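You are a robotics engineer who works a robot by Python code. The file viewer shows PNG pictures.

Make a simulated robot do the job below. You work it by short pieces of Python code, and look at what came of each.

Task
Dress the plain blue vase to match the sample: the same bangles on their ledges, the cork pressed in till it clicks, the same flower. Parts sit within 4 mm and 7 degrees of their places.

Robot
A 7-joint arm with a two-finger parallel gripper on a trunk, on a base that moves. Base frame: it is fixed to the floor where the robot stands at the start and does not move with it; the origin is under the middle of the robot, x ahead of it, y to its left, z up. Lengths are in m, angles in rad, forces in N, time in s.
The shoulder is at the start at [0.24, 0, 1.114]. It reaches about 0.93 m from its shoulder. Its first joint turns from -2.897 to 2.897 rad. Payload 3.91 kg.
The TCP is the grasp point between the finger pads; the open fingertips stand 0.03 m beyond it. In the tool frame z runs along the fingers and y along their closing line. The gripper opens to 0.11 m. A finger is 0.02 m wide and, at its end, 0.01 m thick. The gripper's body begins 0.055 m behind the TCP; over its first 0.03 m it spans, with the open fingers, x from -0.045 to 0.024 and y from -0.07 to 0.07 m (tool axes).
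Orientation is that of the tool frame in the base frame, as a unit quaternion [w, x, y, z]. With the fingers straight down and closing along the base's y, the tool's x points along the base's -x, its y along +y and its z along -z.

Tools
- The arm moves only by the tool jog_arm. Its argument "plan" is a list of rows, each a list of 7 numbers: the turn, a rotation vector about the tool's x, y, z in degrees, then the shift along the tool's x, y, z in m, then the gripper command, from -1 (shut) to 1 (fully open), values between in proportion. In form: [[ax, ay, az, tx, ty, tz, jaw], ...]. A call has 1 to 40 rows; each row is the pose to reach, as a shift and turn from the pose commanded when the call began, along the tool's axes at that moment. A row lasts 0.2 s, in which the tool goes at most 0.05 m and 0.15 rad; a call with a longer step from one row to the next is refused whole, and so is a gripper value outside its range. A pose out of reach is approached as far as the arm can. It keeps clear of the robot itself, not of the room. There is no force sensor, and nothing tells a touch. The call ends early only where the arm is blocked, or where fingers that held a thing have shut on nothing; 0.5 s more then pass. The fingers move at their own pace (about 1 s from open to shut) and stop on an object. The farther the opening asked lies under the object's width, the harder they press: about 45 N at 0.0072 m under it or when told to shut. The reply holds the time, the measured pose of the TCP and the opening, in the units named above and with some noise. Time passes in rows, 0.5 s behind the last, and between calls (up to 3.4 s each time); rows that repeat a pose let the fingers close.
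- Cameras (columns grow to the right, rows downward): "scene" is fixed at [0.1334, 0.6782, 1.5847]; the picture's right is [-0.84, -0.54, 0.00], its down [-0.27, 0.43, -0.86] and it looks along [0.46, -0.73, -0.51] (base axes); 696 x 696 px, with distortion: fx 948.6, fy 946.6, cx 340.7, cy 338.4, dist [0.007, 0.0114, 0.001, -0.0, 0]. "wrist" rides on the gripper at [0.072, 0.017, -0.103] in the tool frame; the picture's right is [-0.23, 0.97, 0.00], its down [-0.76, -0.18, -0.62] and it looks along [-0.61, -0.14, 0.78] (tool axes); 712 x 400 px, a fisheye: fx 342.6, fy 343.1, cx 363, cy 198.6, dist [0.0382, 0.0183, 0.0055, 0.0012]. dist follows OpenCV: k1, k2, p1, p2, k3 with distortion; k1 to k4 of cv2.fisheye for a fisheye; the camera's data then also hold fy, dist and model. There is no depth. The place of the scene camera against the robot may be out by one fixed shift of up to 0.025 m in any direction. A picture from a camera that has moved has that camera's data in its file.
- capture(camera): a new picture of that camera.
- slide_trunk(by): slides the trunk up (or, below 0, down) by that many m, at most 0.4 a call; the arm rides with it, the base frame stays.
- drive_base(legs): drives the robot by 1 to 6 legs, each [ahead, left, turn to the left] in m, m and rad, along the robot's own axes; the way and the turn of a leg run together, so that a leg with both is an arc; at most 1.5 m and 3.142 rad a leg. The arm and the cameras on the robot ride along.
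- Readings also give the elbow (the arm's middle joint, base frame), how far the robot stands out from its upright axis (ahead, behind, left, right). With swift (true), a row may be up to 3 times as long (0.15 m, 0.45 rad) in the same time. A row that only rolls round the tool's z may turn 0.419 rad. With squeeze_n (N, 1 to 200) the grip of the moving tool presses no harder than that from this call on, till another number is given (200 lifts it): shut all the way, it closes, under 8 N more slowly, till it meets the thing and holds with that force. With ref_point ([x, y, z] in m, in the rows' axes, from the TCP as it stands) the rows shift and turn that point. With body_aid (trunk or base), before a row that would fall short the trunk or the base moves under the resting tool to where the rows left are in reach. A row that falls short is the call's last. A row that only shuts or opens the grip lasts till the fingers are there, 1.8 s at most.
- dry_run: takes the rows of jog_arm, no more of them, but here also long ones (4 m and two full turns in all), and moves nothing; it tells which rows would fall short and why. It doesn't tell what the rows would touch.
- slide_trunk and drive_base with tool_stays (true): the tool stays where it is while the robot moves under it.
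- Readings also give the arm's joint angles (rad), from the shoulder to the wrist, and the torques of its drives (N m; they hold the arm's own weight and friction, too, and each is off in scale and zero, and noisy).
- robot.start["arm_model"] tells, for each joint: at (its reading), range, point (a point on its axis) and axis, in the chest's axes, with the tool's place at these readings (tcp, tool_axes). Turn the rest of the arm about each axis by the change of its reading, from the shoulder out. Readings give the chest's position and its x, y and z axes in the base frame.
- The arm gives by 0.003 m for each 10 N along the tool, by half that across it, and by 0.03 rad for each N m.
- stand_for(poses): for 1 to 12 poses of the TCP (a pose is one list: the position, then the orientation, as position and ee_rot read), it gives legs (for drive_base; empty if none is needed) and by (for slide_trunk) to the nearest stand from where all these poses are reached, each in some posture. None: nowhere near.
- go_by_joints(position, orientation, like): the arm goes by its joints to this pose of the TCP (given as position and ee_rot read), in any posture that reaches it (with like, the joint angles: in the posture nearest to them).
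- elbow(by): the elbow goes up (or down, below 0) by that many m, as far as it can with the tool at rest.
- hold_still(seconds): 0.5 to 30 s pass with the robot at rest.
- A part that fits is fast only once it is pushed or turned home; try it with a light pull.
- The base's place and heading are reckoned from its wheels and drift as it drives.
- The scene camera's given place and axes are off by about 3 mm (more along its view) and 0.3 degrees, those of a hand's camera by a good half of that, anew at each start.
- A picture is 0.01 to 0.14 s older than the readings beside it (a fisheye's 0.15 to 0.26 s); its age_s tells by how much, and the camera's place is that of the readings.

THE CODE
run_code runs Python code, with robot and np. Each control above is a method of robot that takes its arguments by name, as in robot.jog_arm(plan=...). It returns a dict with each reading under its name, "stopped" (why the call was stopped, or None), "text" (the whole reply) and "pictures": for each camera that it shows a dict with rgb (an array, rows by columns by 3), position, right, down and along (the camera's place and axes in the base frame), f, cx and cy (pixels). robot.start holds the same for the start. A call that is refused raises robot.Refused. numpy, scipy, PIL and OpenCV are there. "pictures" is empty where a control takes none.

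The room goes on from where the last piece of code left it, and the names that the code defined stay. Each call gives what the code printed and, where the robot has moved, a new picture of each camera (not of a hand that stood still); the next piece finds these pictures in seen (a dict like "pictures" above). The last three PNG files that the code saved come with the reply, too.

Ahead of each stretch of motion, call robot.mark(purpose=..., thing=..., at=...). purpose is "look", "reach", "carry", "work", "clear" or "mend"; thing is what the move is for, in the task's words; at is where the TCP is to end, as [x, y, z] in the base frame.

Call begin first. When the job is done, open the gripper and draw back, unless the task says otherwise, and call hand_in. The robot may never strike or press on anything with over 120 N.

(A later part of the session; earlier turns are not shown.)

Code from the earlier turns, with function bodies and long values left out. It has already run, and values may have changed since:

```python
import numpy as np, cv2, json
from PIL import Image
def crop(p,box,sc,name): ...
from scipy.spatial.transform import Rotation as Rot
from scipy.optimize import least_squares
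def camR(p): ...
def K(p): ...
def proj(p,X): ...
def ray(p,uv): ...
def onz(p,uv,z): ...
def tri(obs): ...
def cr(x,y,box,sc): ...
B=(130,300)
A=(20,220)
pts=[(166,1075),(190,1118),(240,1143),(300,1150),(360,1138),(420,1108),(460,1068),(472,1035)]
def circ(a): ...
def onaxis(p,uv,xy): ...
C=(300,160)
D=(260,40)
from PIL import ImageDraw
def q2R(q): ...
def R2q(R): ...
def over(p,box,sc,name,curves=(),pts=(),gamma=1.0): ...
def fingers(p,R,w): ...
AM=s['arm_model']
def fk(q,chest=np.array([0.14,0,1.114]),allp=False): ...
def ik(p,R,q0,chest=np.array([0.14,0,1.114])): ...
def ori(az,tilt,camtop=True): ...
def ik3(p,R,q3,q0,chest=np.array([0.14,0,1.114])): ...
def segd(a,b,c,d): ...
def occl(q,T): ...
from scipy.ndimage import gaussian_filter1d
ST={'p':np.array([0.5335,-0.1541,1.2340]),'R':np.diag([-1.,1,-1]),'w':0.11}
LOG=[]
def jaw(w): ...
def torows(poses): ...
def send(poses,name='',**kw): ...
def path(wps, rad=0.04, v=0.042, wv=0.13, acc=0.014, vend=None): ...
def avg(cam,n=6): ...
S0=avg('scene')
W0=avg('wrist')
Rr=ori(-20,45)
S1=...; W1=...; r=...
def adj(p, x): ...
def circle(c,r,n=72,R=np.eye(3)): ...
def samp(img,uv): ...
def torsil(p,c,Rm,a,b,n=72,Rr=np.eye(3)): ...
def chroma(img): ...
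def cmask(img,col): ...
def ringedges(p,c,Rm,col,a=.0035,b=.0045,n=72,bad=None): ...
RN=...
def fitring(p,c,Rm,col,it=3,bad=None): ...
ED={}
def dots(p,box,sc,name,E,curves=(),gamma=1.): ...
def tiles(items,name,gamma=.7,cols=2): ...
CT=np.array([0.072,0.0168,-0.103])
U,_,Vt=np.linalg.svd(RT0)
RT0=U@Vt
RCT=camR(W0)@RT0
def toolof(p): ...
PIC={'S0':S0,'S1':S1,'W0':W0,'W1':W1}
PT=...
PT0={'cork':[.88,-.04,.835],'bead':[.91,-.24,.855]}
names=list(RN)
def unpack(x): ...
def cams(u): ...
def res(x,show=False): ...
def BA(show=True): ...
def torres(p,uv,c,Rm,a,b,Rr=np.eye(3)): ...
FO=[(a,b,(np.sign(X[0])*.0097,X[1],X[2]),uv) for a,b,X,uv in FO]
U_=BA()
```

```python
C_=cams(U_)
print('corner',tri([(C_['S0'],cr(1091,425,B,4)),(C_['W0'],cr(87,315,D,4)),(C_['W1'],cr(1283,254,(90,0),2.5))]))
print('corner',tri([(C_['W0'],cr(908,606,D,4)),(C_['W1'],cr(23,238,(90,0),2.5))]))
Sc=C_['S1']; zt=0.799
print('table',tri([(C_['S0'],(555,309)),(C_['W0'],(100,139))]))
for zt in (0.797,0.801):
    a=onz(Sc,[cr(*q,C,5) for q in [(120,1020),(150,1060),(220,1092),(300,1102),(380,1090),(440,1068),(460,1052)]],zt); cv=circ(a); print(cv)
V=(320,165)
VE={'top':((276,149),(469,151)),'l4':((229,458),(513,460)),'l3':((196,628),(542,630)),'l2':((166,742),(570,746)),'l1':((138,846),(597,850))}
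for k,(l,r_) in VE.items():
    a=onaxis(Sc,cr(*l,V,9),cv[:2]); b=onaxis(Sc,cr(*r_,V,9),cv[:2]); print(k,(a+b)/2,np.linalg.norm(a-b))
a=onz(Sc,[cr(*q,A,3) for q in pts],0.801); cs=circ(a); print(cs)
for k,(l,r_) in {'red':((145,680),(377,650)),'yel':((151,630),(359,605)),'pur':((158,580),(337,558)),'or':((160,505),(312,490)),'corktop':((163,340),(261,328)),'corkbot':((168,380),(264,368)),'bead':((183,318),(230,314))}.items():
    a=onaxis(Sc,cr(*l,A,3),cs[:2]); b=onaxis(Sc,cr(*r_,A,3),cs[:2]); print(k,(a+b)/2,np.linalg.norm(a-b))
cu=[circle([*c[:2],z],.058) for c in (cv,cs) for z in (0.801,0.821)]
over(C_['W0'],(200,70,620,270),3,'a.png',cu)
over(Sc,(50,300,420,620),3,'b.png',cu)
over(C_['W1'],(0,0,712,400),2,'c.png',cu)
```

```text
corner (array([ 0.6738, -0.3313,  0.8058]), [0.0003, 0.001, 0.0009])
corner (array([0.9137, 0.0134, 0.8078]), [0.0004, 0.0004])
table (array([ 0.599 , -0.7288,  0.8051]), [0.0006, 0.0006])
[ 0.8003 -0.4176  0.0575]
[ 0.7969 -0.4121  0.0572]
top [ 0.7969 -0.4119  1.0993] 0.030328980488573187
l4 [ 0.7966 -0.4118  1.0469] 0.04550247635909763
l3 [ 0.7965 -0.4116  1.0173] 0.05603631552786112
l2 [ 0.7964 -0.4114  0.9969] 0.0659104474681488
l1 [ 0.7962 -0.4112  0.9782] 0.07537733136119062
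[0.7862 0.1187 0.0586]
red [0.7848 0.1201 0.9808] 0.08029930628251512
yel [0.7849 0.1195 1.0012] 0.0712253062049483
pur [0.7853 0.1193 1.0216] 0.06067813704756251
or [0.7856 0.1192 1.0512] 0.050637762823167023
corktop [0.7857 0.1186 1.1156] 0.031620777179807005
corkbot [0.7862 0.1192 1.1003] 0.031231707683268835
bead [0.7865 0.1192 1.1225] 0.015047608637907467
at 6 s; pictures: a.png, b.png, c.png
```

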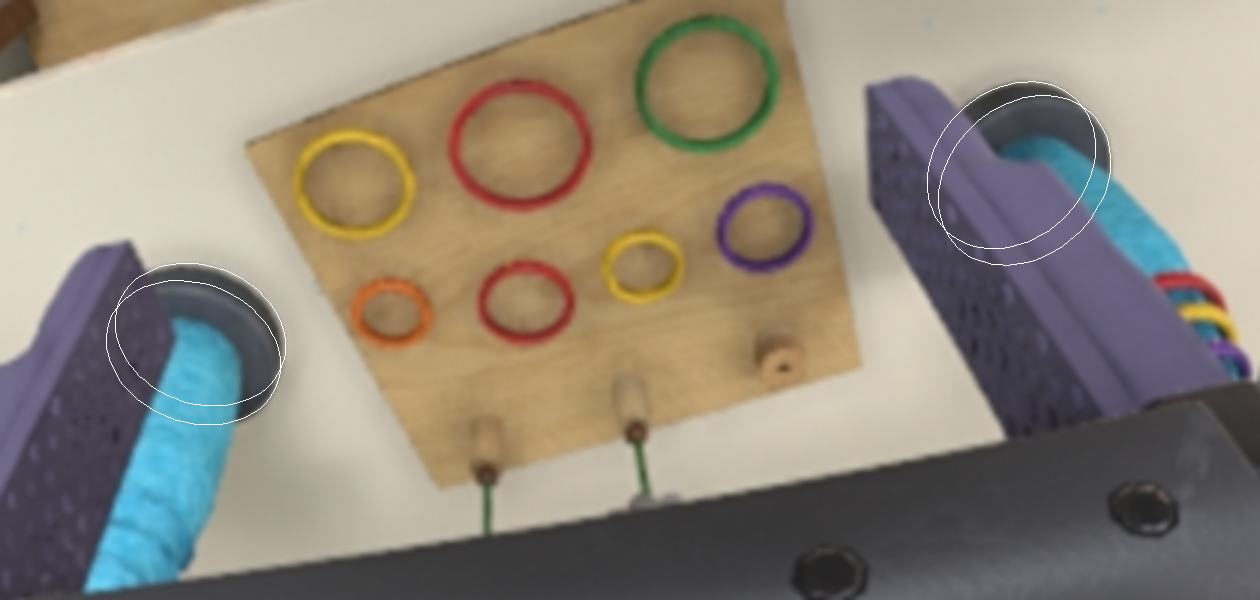

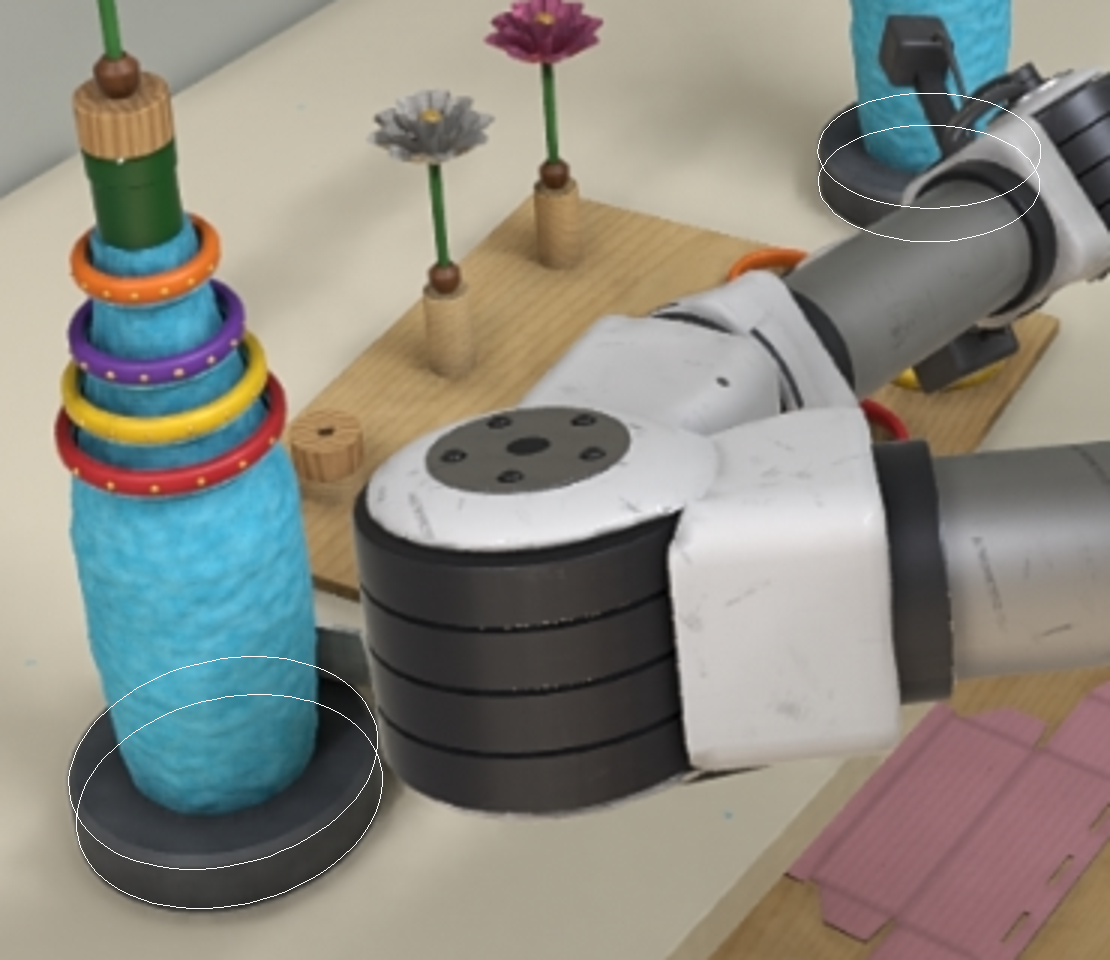

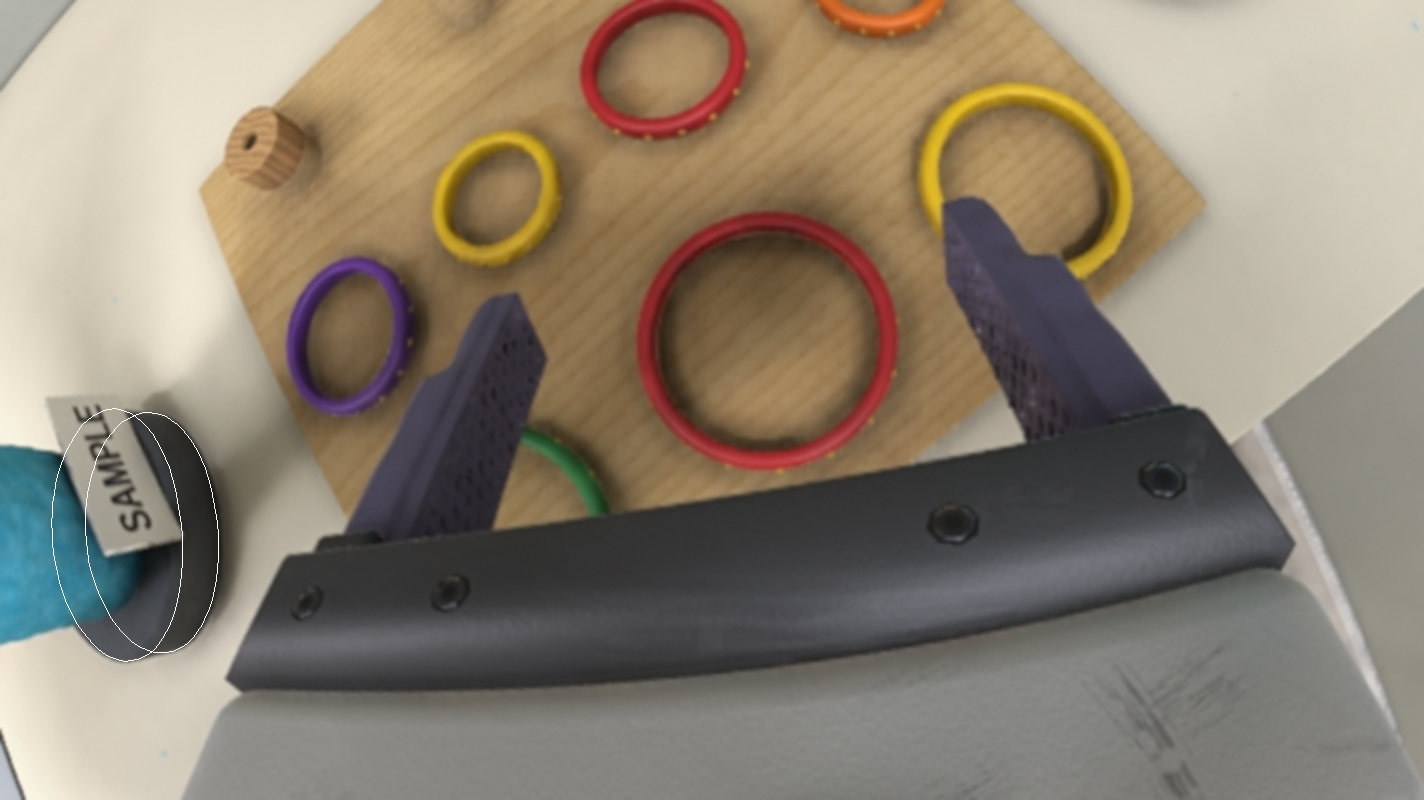

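```python
GT=np.array([-.0071,0,.0274]); up=np.array([0,0,1.])
RP={k:np.r_[U_['xy'][i],U_['z']] for i,k in enumerate(names)}
off=np.array([.0005,-.0005,0])
pg=RP['redL']-Rr@GT-off
robot.mark(purpose='reach',thing='large red bangle',at=[float(x) for x in pg])
pl=path([(pg+up*.025,Rr,.093),(pg,Rr,.091,.014)],rad=.02,vend=.005)
pl+=[(pg,Rr,0.0)]
r=send(pl,'grasp_red',squeeze_n=15)
W2=avg('wrist')
def inhand(p,Rm,col,c0=GT,tilt=45,show=None,bad=None):
    # fit ring pose in the tool frame
    pt,Rt=toolof(p); pc=adj(p,U_['he']); c=pt+Rt@c0
    c,e=fitring(pc,c,Rm,col,bad=bad)
    f=lambda x:torres(pc,e,x[:3],Rm,U_['a'],U_['b'],Rot.from_rotvec([x[3],x[4],0]).as_matrix())-x[5]
    rr=least_squares(f,np.r_[c,0,0,.5],loss='soft_l1',x_scale=[.001,.001,.001,.02,.02,.3],f_scale=.5); x=rr.x
    r2=least_squares(lambda y:f(np.r_[y[:3],0,0,y[3]]),np.r_[c,.5],loss='soft_l1',x_scale=[.001,.001,.001,.3],f_scale=.5)
    print('ring',x[:3],'tilt deg',np.degrees(x[3:5]),'rms',rr.fun.std().round(2),'| level fit',r2.x[:3],r2.fun.std().round(2),'in tool',Rt.T@(r2.x[:3]-pt),len(e))
    if show: dots(pc,(200,20,560,290),3,show,e,torsil(pc,r2.x[:3],Rm,.003,.0045))
    return Rt.T@(r2.x[:3]-pt)
g=inhand(W2,.037,'red',show='a.png'); print(toolof(W2)[0]-ST['p'])
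```

```text
grasp_red rows 7 stopped None pos [0.6946, -0.1731, 0.8364] err [-0.0003 -0.0007  0.0005] rot [-0.0024 -0.0061  0.0005] w 0.0787
  q [-0.775, 1.478, 1.937, 2.278, 2.697, 1.162, -1.468] tau [-0.18, 11.72, -6.77, 2.11, 0.01, -0.22, 0.01] elbow [0.5171, 0.2276, 1.0671] chest [0.1396, 0.0007, 1.1137] t 9.0 []
ring [ 0.7097 -0.1757  0.8129] tilt deg [0.468  1.2982] rms 0.47 | level fit [ 0.7096 -0.1756  0.8125] 0.52 in tool [-0.008  -0.0003  0.028 ] 136
[0.0011 0.0015 0.002 ]
at 9 s; pictures: scene, wrist, a.png
```

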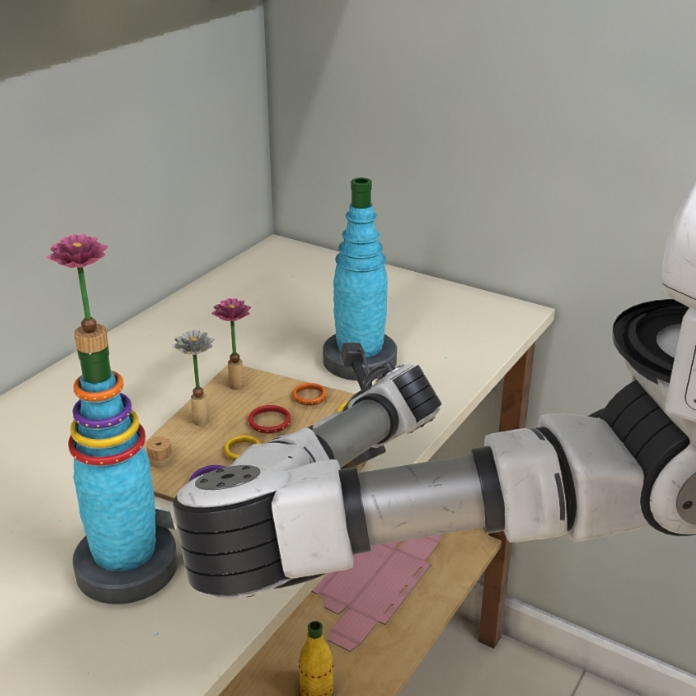

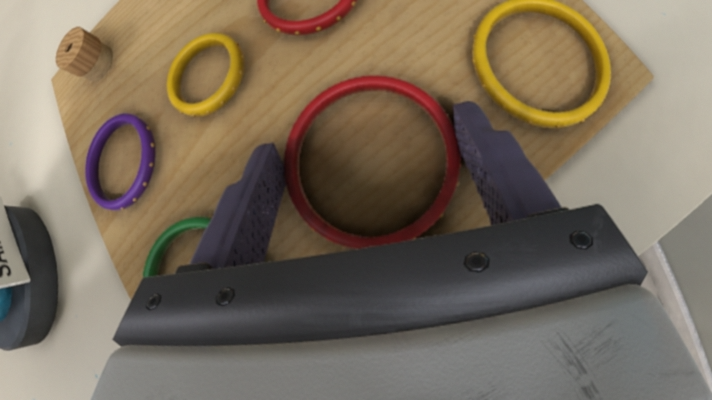

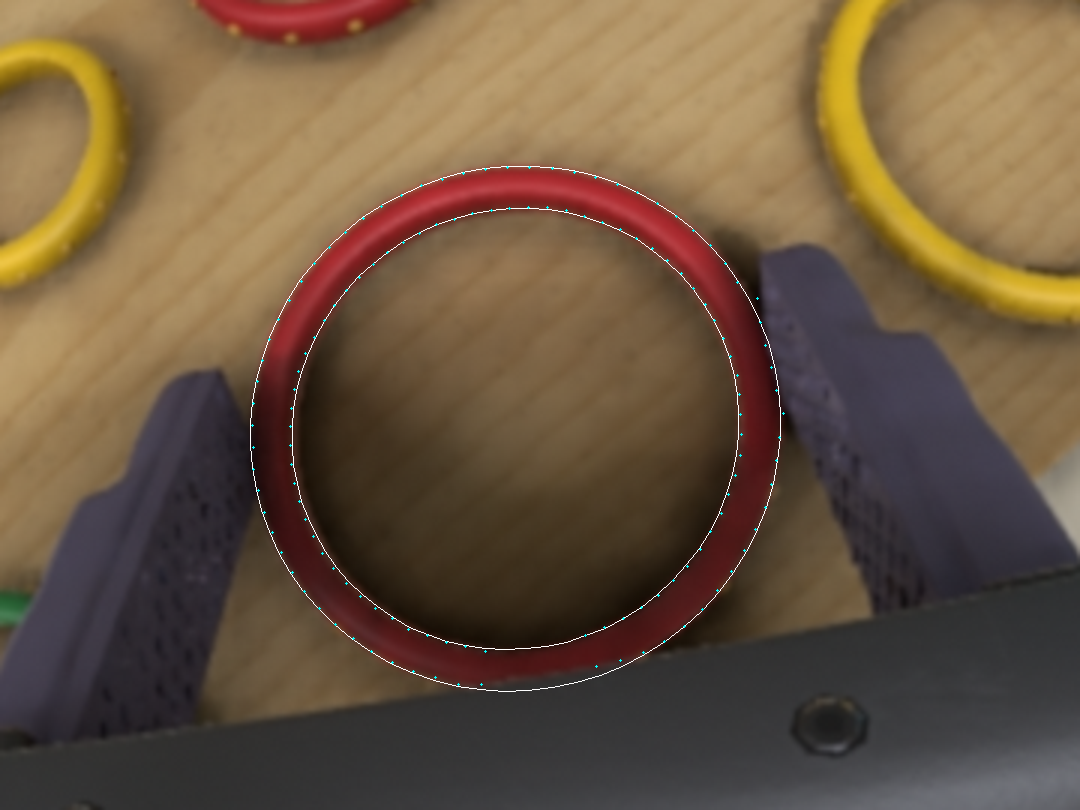

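```python
VX=np.array([0.7966,-0.4117,0]); Rv=ori(-30,45)
def at(G,R,g): return np.array(G,float)-R@g
Rm_=ori(-27,45)
wp=[(pg+up*.07,Rr,0.,.03),(at([.745,-.29,1.135],Rm_,g),Rm_,0.),(at(VX+up*1.135,Rv,g),Rv,0.),(at(VX+up*1.112,Rv,g),Rv,0.,.015)]
pl=path(wp,rad=[.035,.06,.012],acc=.012)
t=robot.dry_run(plan=torows(pl))['text']; print(t)
if 'every row' in t:
    robot.mark(purpose='carry',thing='large red bangle',at=[float(x) for x in at(VX+up*.981,Rv,g)])
    r=send(pl,'over_vase_red'); W3=avg('wrist'); S3=avg('scene')
    g=inhand(W3,.037,'red',show='a.png'); print(toolof(W3)[0]-ST['p'])
    cu=[circle(VX+up*z,rr) for z,rr in ((1.0995,.015),(1.0995,.0093),(1.047,.0227),(1.017,.028),(.997,.033),(.978,.0377))]
    over(adj(W3,U_['he']),(280,70,470,260),5,'b.png',cu)
```

```text
every row is in reach
over_vase_red rows 17 stopped None pos [0.7841, -0.4054, 1.1373] err [-0.0001 -0.0005 -0.0002] rot [ 0.0005 -0.0011 -0.0017] w 0.0787
  q [-0.15, 1.876, 1.442, 1.566, 1.908, 1.232, -1.002] tau [-0.58, 16.46, -9.73, -2.64, 0.72, -0.51, -0.07] elbow [0.5805, 0.0169, 1.2268] chest [0.1398, 0.0007, 1.1144] t 12.8 []
ring [ 0.7964 -0.41    1.1121] tilt deg [-0.1958  0.4563] rms 0.37 | level fit [ 0.7964 -0.41    1.112 ] 0.38 in tool [-0.0084 -0.0003  0.0281] 128
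[-0.      0.0016  0.0003]
at 13 s; pictures: scene, wrist, a.png, b.png
```

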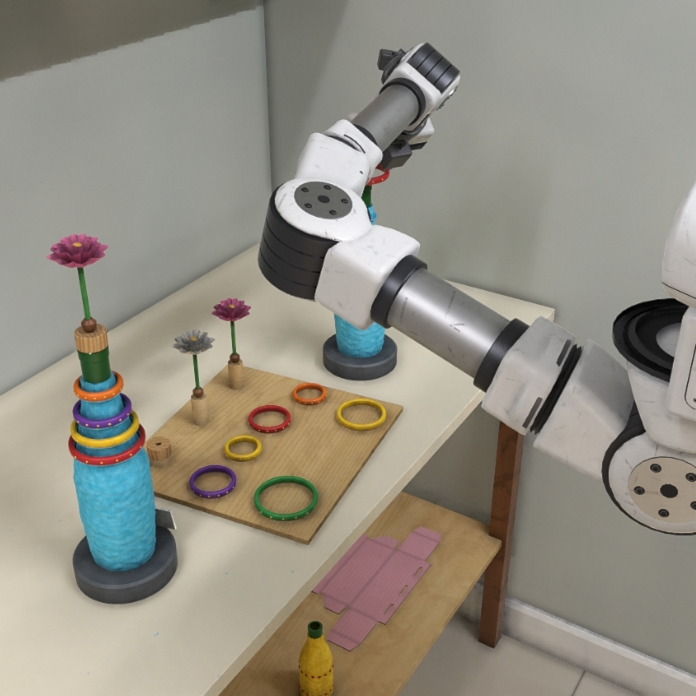

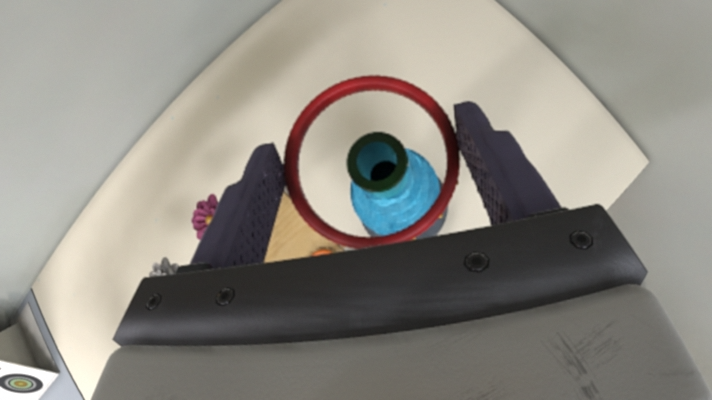

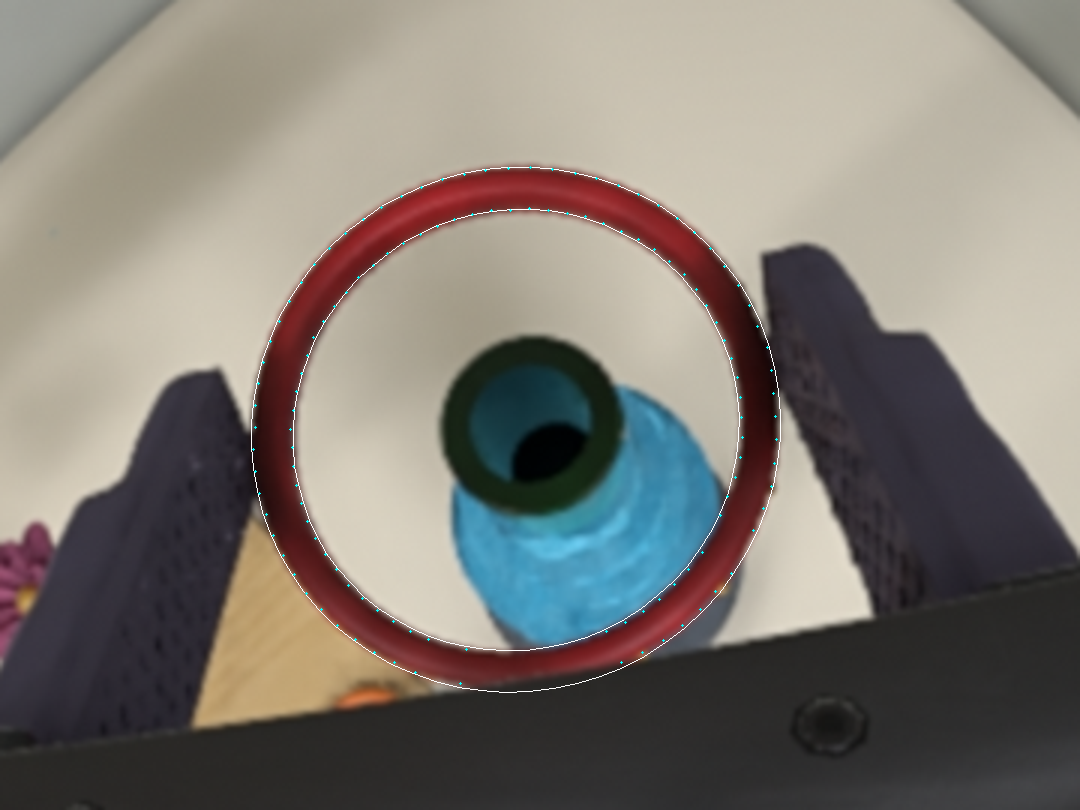

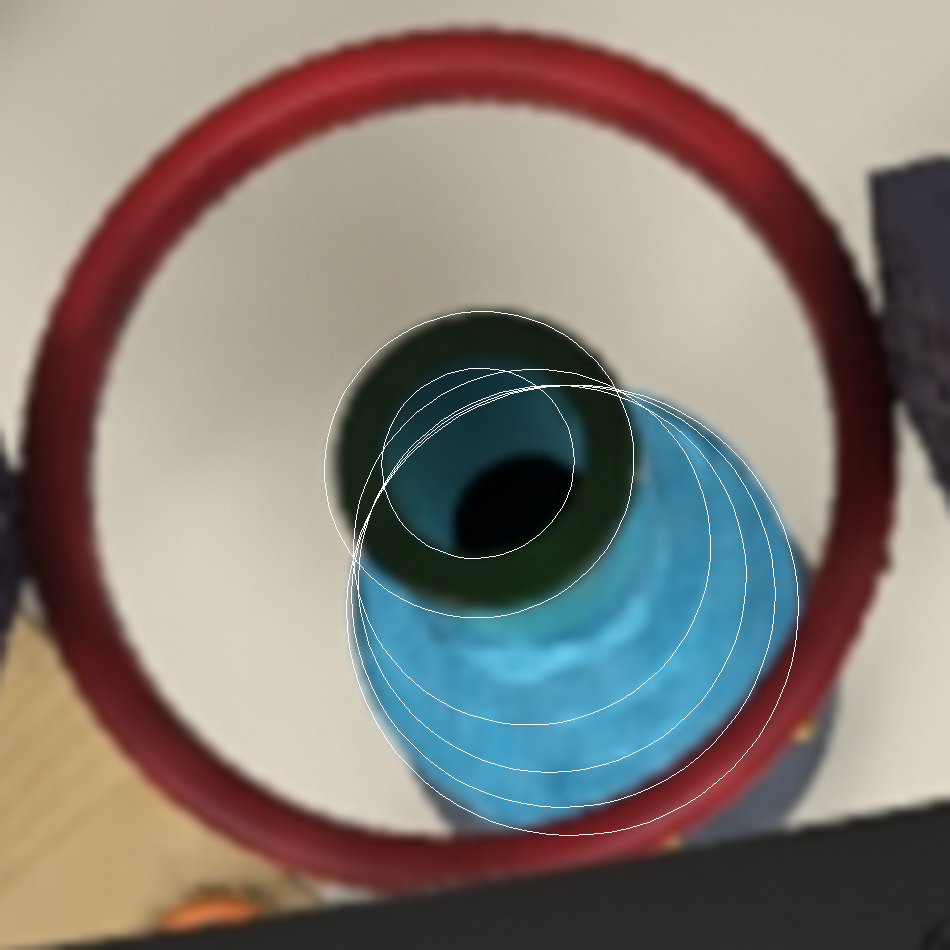

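```python
def circedges(p,c,r_,feat,sgn,win=4,n=72,sel=None,Rr=np.eye(3)):
    X=circle(c,r_,n,Rr)[:-1]; u=proj(p,X); tg=np.roll(u,-1,0)-np.roll(u,1,0); uc=proj(p,c)[0]; out=[]
    for k in range(n):
        if sel is not None and not sel(X[k]-c,u[k]): continue
        nn=np.array([tg[k,1],-tg[k,0]]); nn/=np.linalg.norm(nn); nn*=np.sign(nn@(u[k]-uc))
        t=np.arange(-win,win+.01,.1); uv=u[k]+t[:,None]*nn
        gr=gaussian_filter1d(feat(samp(p['rgb'],uv)),7,order=1,mode='nearest'); gr=np.abs(gr) if sgn==0 else gr*sgn
        j=gr.argmax()
        if 3<j<len(t)-4: out.append(uv[j])
    return np.array(out)
lum=lambda c:c.sum(-1)
def fitcirc(p,c,r_,feat=lum,sgn=1,sel=None,win=4,fixr=False):
    c=np.array(c,float)
    for it in range(3):
        e=circedges(p,c,r_,feat,sgn,win=win if it==0 else min(win,3),sel=sel); a=onz(p,e,c[2])
        rr=least_squares(lambda x:np.r_[np.hypot(a[:,0]-x[0],a[:,1]-x[1])-x[2],(x[2]-r_)*(100 if fixr else 0)],[*c[:2],r_],loss='soft_l1',f_scale=.0001,x_scale=.001)
        c[:2]=rr.x[:2]; r_=rr.x[2]
    return c,r_,rr.fun.std(),e
pc=adj(W3,U_['he'])
co=fitcirc(pc,VX+up*1.0995,.015); ci=fitcirc(pc,co[0],.0098,lambda c:c[...,2],-1); print(co[:3],ci[:3])
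pt,Rt=toolof(W3); dlt=(co[0]+ci[0])/2-(pt+Rt@g); dlt[2]=0; print('delta',dlt)
VC=ST['p']+Rv@g+dlt; VC[2]=0; print('vase axis in commanded terms',VC)
pl=path([(at(VC+up*1.08,Rv,g),Rv,0.),(at(VC+up*1.008,Rv,g),Rv,0.,.025)],rad=.015,acc=.01)
r=send(pl,'red_mid'); W4=avg('wrist'); S4=avg('scene')
print(toolof(W4)[0]-ST['p'])
def vasecu(V_): return [circle(V_+up*z,rr) for z,rr in ((1.0995,.0148),(1.0995,.0098),(1.047,.0227),(1.017,.028),(.997,.033),(.978,.0377))]
pt,Rt=toolof(W4); V_=pt+Rt@g; V_[2]=0
over(adj(W4,U_['he']),(170,0,490,260),4,'a.png',vasecu(V_)+list(torsil(adj(W4,U_['he']),pt+Rt@g,.037,.003,.0045)),gamma=.7)
over(adj(S4,U_['sc']),(310,165,430,295),8,'b.png',torsil(Sc,VC+up*1.008,.037,.003,.0045))
```

```text
(array([ 0.7965, -0.4125,  1.0995]), np.float64(0.014713665270081085), np.float64(8.107918596655085e-05)) (array([ 0.7961, -0.4124,  1.0995]), np.float64(0.010163665627626524), np.float64(0.0004697284264026514))
delta [-0.0001 -0.0024  0.    ]
vase axis in commanded terms [ 0.7964 -0.414   0.    ]
red_mid rows 7 stopped None pos [0.7835, -0.4081, 1.0342] err [-0.0006 -0.0008  0.0004] rot [-0.0013 -0.0006 -0.0024] w 0.0787
  q [-0.161, 1.749, 1.573, 1.653, 2.087, 1.145, -1.129] tau [-0.77, 16.68, -9.83, -1.48, 0.63, -0.37, 0.02] elbow [0.5937, 0.0195, 1.1779] chest [0.1398, 0.0007, 1.1144] t 14.6 []
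[0.0008 0.0018 0.0005]
at 15 s; pictures: scene, wrist, a.png, b.png
```

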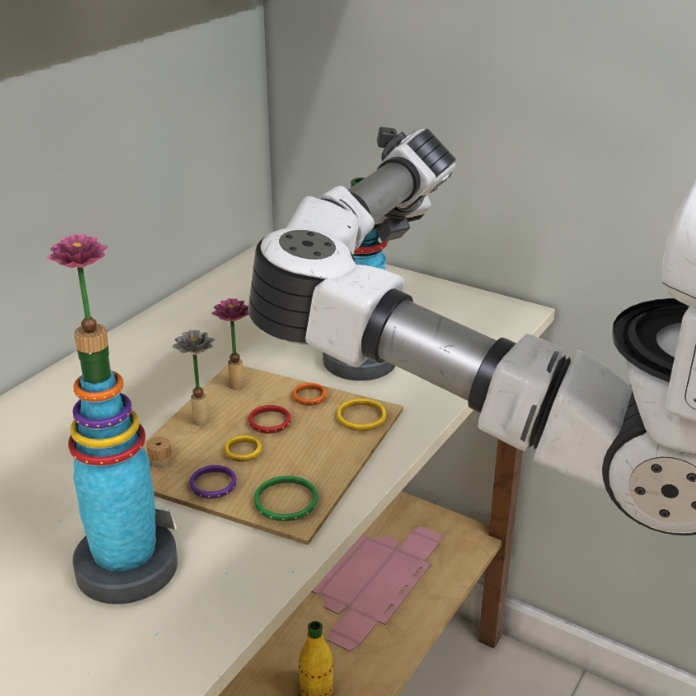

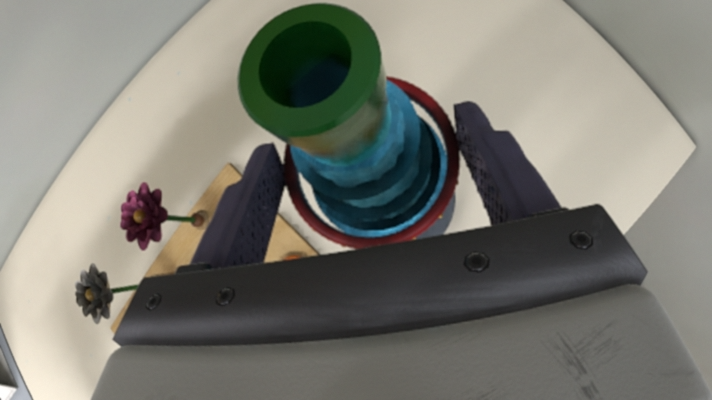

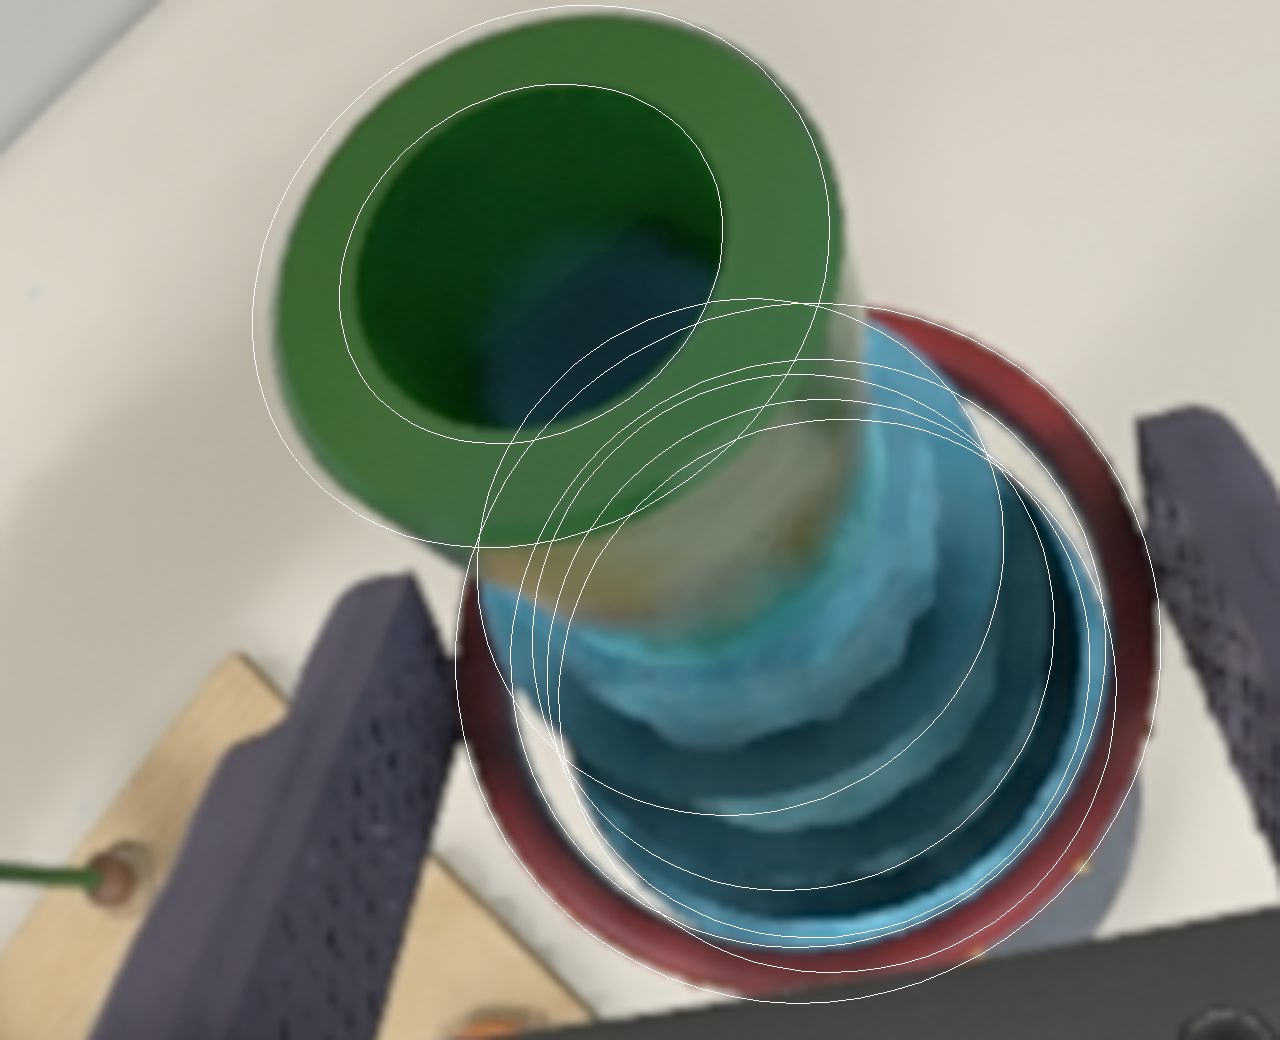

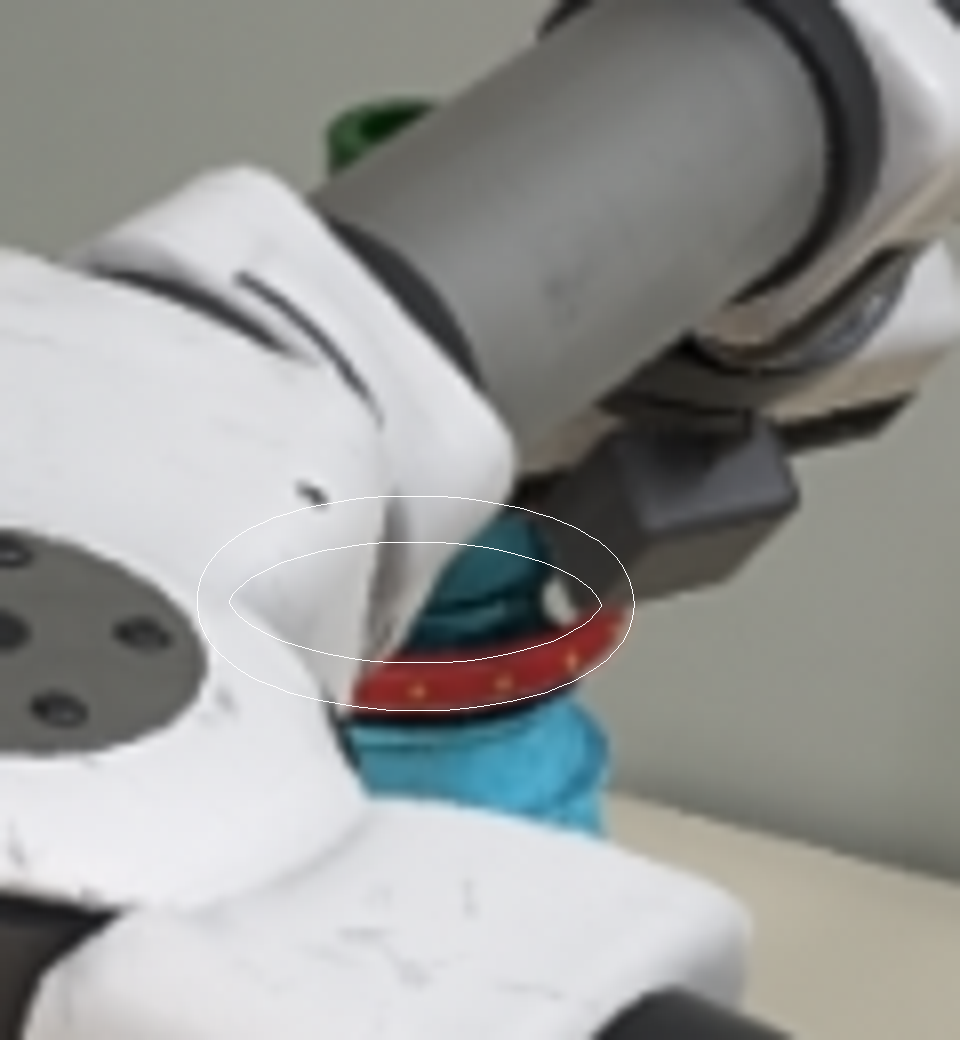

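```python
pc=adj(W4,U_['he']); pt,Rt=toolof(W4); Gc=pt+Rt@g
for z in (1.0985,1.0995,1.1005):
    co=fitcirc(pc,np.r_[Gc[:2],z],.0148,win=8,sel=lambda d,u:(u[1]<60 or u[0]<265)); ci=fitcirc(pc,co[0],.0093,lambda c:c[...,1],1,win=6)
    print(z,co[0]-Gc,co[1:3],ci[0]-Gc,ci[1:3])
E4=(170,0)
for nm,z,rr,P_ in (('l4',1.047,.0227,[(485,615),(500,665),(520,695),(880,325),(925,365),(955,405),(985,460)]),('l1',.978,.0377,[(580,800),(610,850),(650,897),(1070,535),(1090,575)])):
    a=onz(pc,[cr(*q,E4,4) for q in P_],z); print(nm,np.hypot(*(a-Gc)[:,:2].T))
    x=least_squares(lambda x:np.hypot(a[:,0]-x[0],a[:,1]-x[1])-rr,Gc[:2]); print(x.x-Gc[:2],x.fun)
over(pc,(280,70,470,260),6,'a.png',gamma=.6)
```

```text
1.0985 [-0.0002 -0.0005  0.09  ] (np.float64(0.01479625470175314), np.float64(4.028454832382214e-05)) [ 0.0006 -0.0006  0.09  ] (np.float64(0.009587129552418848), np.float64(2.3774423501728806e-05))
1.0995 [-0.0009 -0.0005  0.091 ] (np.float64(0.014539000898843224), np.float64(4.062992553593022e-05)) [-0.0001 -0.0006  0.091 ] (np.float64(0.009420017801405044), np.float64(2.4462616741183108e-05))
1.1005 [-0.0016 -0.0004  0.092 ] (np.float64(0.01428189624570694), np.float64(4.0814490327432864e-05)) [-0.0008 -0.0005  0.092 ] (np.float64(0.009254667261785697), np.float64(2.2949433356527576e-05))
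l4 [0.0223 0.0223 0.022  0.0232 0.0226 0.0223 0.0224]
[ 0.0005 -0.0002] [-0.0004 -0.0003 -0.0005  0.0001 -0.0003 -0.0006 -0.0003]
l1 [0.0373 0.0369 0.037  0.038  0.0376]
[ 0.0016 -0.0006] [-0.0002 -0.0003  0.0002 -0.0001 -0.0002]
at 15 s; pictures: a.png
```

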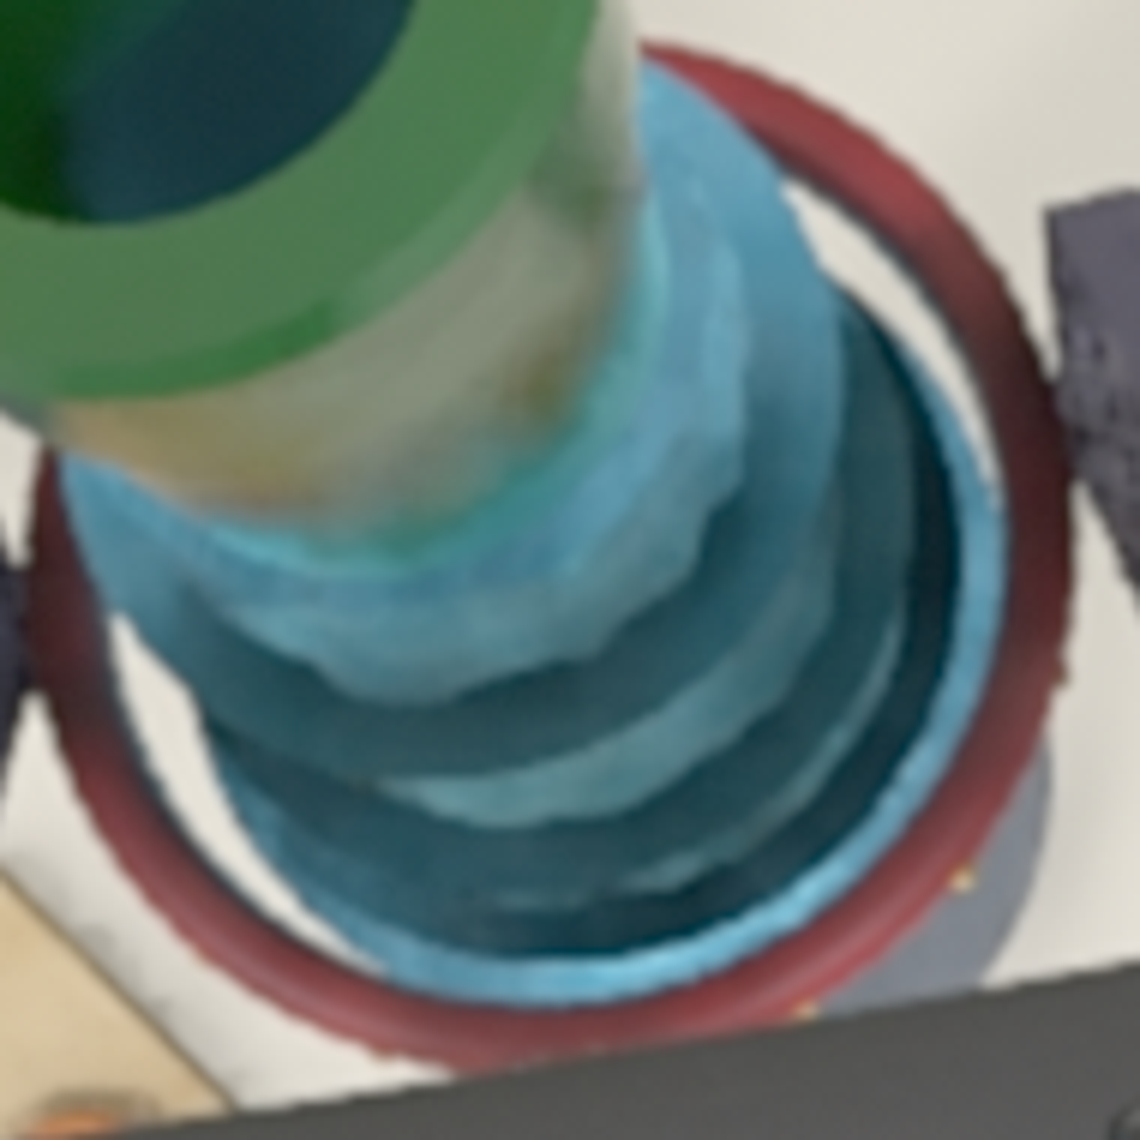

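```python
VC=VC+np.array([.0003,-.0004,0])
pl=path([(at(VC+up*1.004,Rv,g),Rv,0.,.008),(at(VC+up*.9812,Rv,g),Rv,0.,.008)],rad=.002,acc=.005)
r=send(pl,'red_down'); W5=avg('wrist'); S5=avg('scene')
print(toolof(W5)[0]-ST['p'])
pt,Rt=toolof(W5); V_=pt+Rt@g; V_[2]=0
over(adj(W5,U_['he']),(170,0,490,260),4,'a.png',list(torsil(adj(W5,U_['he']),pt+Rt@g,.037,.003,.0045)),gamma=.7)
over(adj(S5,U_['sc']),(310,165,430,295),8,'b.png')
```

```text
red_down rows 5 stopped None pos [0.7849, -0.4095, 1.0084] err [ 0.0005 -0.0018  0.0014] rot [-0.0013 -0.0006 -0.0024] w 0.0787
  q [-0.155, 1.712, 1.606, 1.658, 2.136, 1.124, -1.155] tau [0.22, 16.38, -9.42, -1.46, 0.43, -0.28, -0.13] elbow [0.5995, 0.0203, 1.1649] chest [0.1397, 0.0007, 1.1144] t 15.9 []
[0.0019 0.0013 0.0008]
at 16 s; pictures: scene, wrist, a.png, b.png
```

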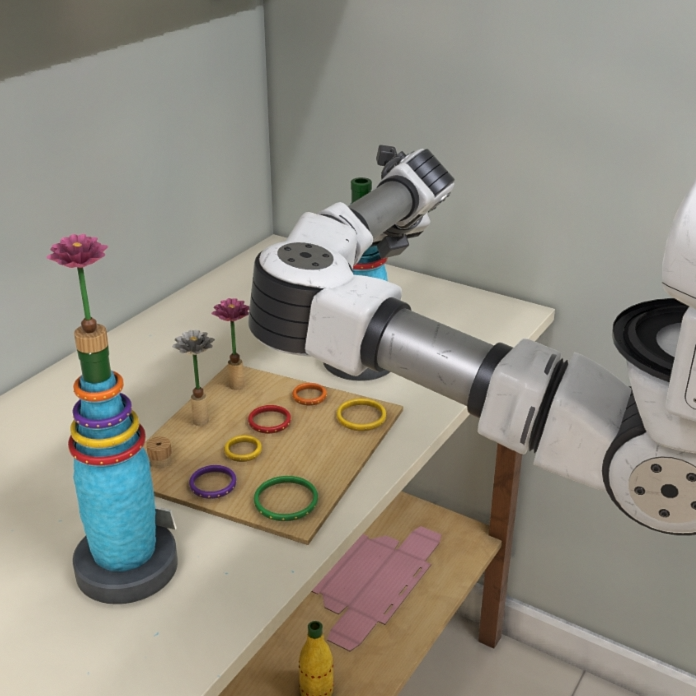

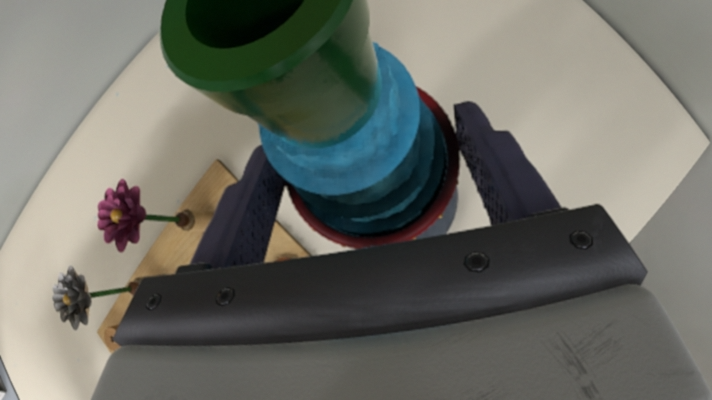

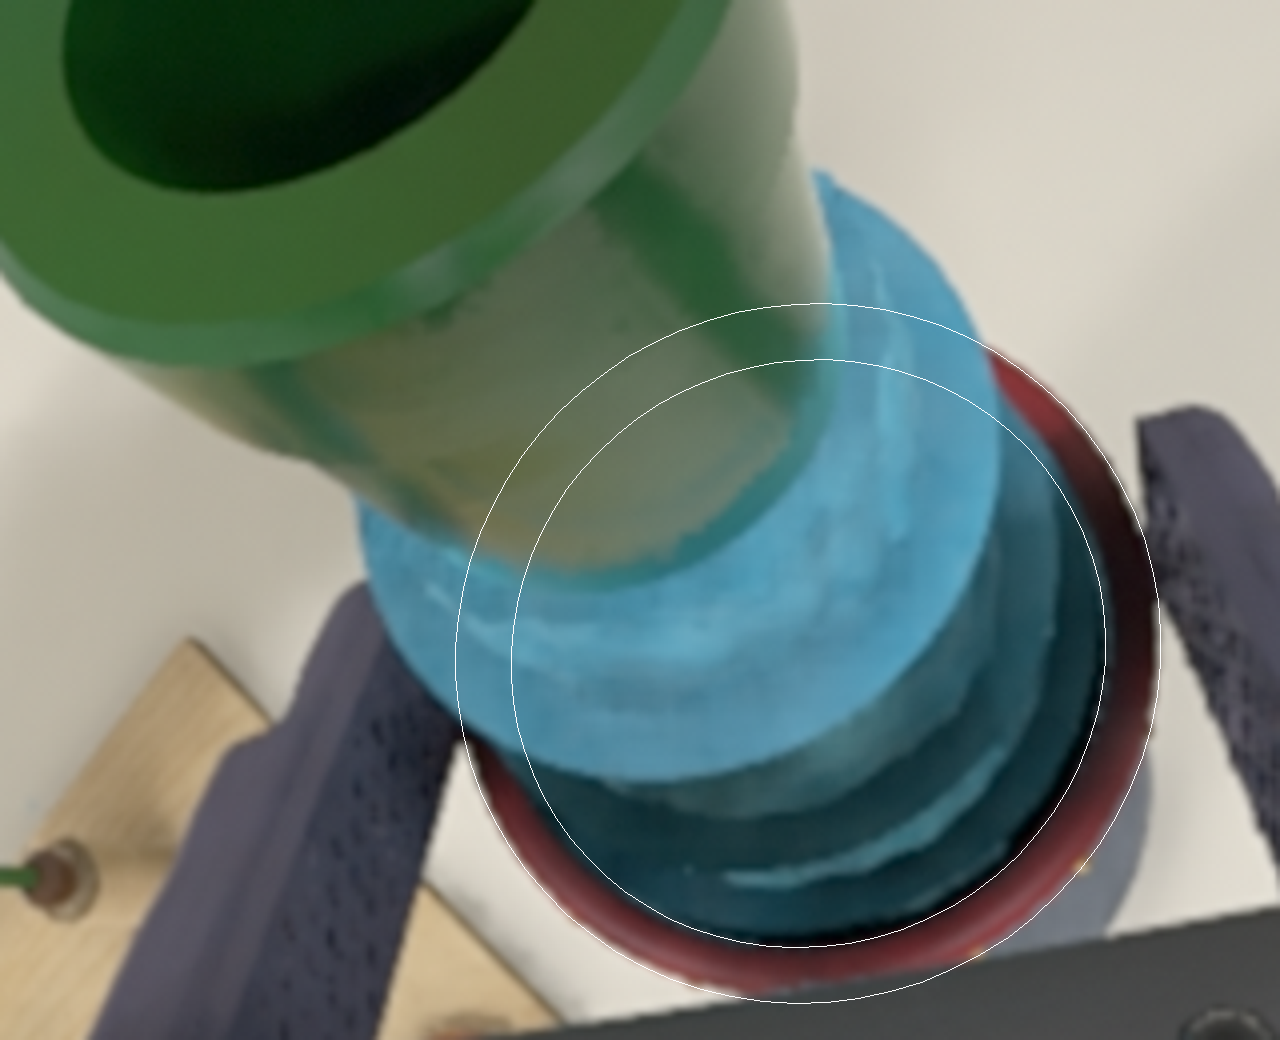

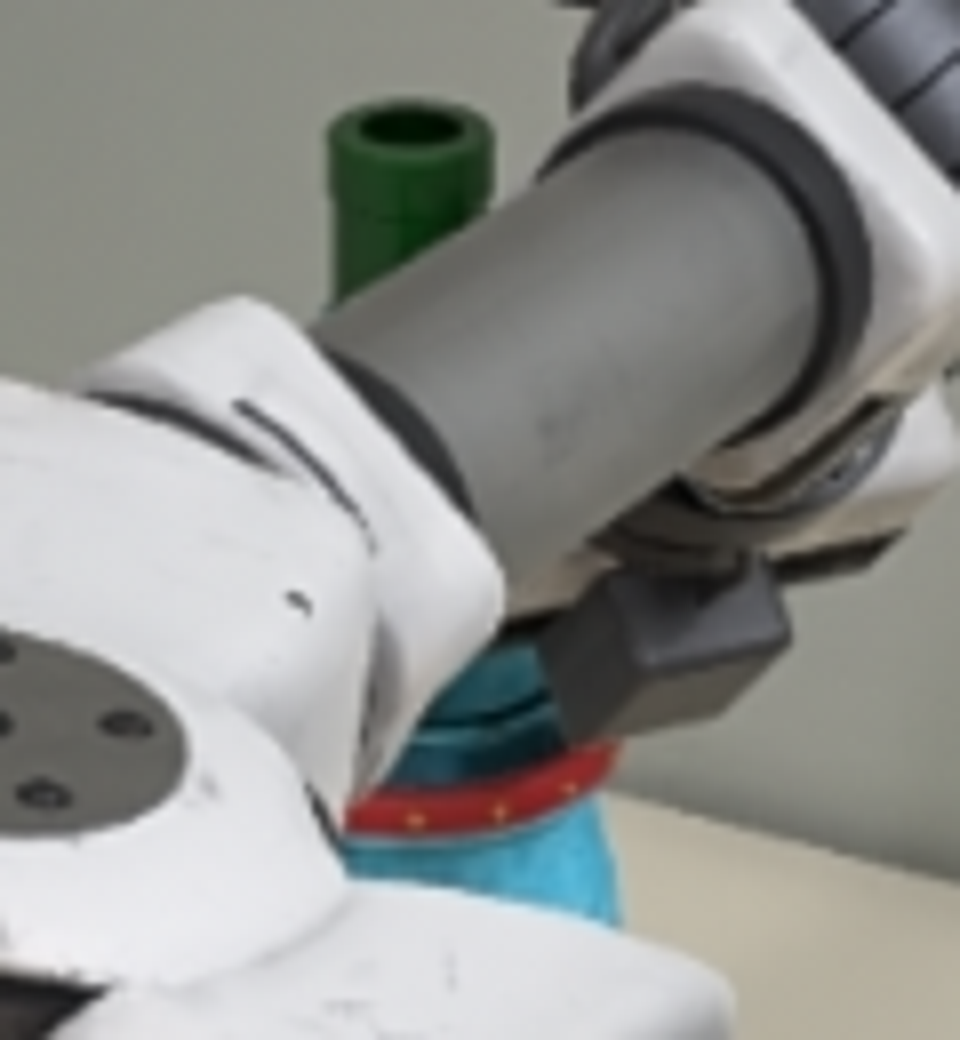

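```python
def ccam(p,st):
    # hand picture placed by the commanded TCP position
    q=dict(p); pt,Rt=toolof(p); q['position']=p['position']+(st['p']-pt); return adj(q,U_['he'])
stof=lambda n:[l[2] for l in LOG if l[0]==n][-1]
def ring3(pc,k):
    c,e=fitring(pc,RP[k],RN[k][1],k)
    r2=least_squares(lambda y:torres(pc,e,y[:3],RN[k][1],U_['a'],U_['b'])-y[3],np.r_[c,.5],loss='soft_l1',x_scale=[.001,.001,.001,.3],f_scale=.5)
    return r2.x[:3]
for n,p in (('pre_red',W1),('grasp_red',W2)):
    for k in ('redL','yelL','purple','yelS'): print(n,k,ring3(ccam(p,stof(n)),k))
Y=(ring3(ccam(W1,stof('pre_red')),'yelL')+ring3(ccam(W2,stof('grasp_red')),'yelL'))/2; Y[2]=.8110; print(Y)
hv=np.array([np.cos(np.radians(-30)),np.sin(np.radians(-30)),0])
Ry=ori(-28,45); pg=at(Y,Ry,GT); p_=ST['p'].copy()
robot.mark(purpose='clear',thing='large red bangle',at=[float(x) for x in p_])
r=send([(p_,Rv,.096)],'open_red')
pl=path([(p_-hv*.075+up*.005,Rv,.096,.025),(pg+up*.06,Ry,.084),(pg,Ry,.082,.018)],rad=[.022,.04],acc=.011,vend=.005)
t=robot.dry_run(plan=torows(pl))['text']; print(t)
if 'every row' in t and r['grip_width']>.09:
    robot.mark(purpose='reach',thing='large yellow bangle',at=[float(x) for x in pg])
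    r=send(pl,'at_yel'); W6=avg('wrist'); S6=avg('scene')
    g=inhand(W6,.032,'yel',show='a.png'); over(adj(S6,U_['sc']),(310,165,430,295),8,'b.png')
```

```text
pre_red redL [ 0.7081 -0.1773  0.8122]
pre_red yelL [ 0.71   -0.2754  0.8102]
pre_red purple [ 0.7917 -0.0444  0.8104]
pre_red yelS [ 0.8026 -0.1216  0.8102]
grasp_red redL [ 0.7084 -0.177   0.8105]
grasp_red yelL [ 0.7096 -0.2757  0.809 ]
grasp_red purple [ 0.7929 -0.0447  0.8089]
grasp_red yelS [ 0.8033 -0.1221  0.8087]
[ 0.7098 -0.2756  0.811 ]
open_red rows 1 stopped None pos [0.7856, -0.4093, 1.0062] err [ 0.0012 -0.0016 -0.0008] rot [-0.0013 -0.0006 -0.0024] w 0.0961
  q [-0.157, 1.712, 1.607, 1.66, 2.138, 1.122, -1.155] tau [-0.47, 17.23, -10.4, -1.57, 0.62, -0.28, -0.01] elbow [0.5995, 0.0203, 1.1649] chest [0.1398, 0.0007, 1.1143] t 16.6 []
every row is in reach
at_yel rows 15 stopped None pos [0.6974, -0.2684, 0.8377] err [0.0003 0.0004 0.0023] rot [-0.0046 -0.0078 -0.0067] w 0.0819
  q [-0.515, 1.511, 1.923, 2.142, 2.642, 1.108, -1.484] tau [-0.75, 11.75, -7.35, 1.21, 0.32, 0.21, 0.02] elbow [0.5687, 0.1487, 1.0821] chest [0.1387, 0.0014, 1.1148] t 20.0 []
ring [ 0.7101 -0.2747  0.812 ] tilt deg [-1.4542  1.0171] rms 1.64 | level fit [ 0.71   -0.2749  0.8118] 1.62 in tool [-0.0087  0.0011  0.0291] 144
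at 20 s; pictures: scene, wrist, a.png, b.png
```

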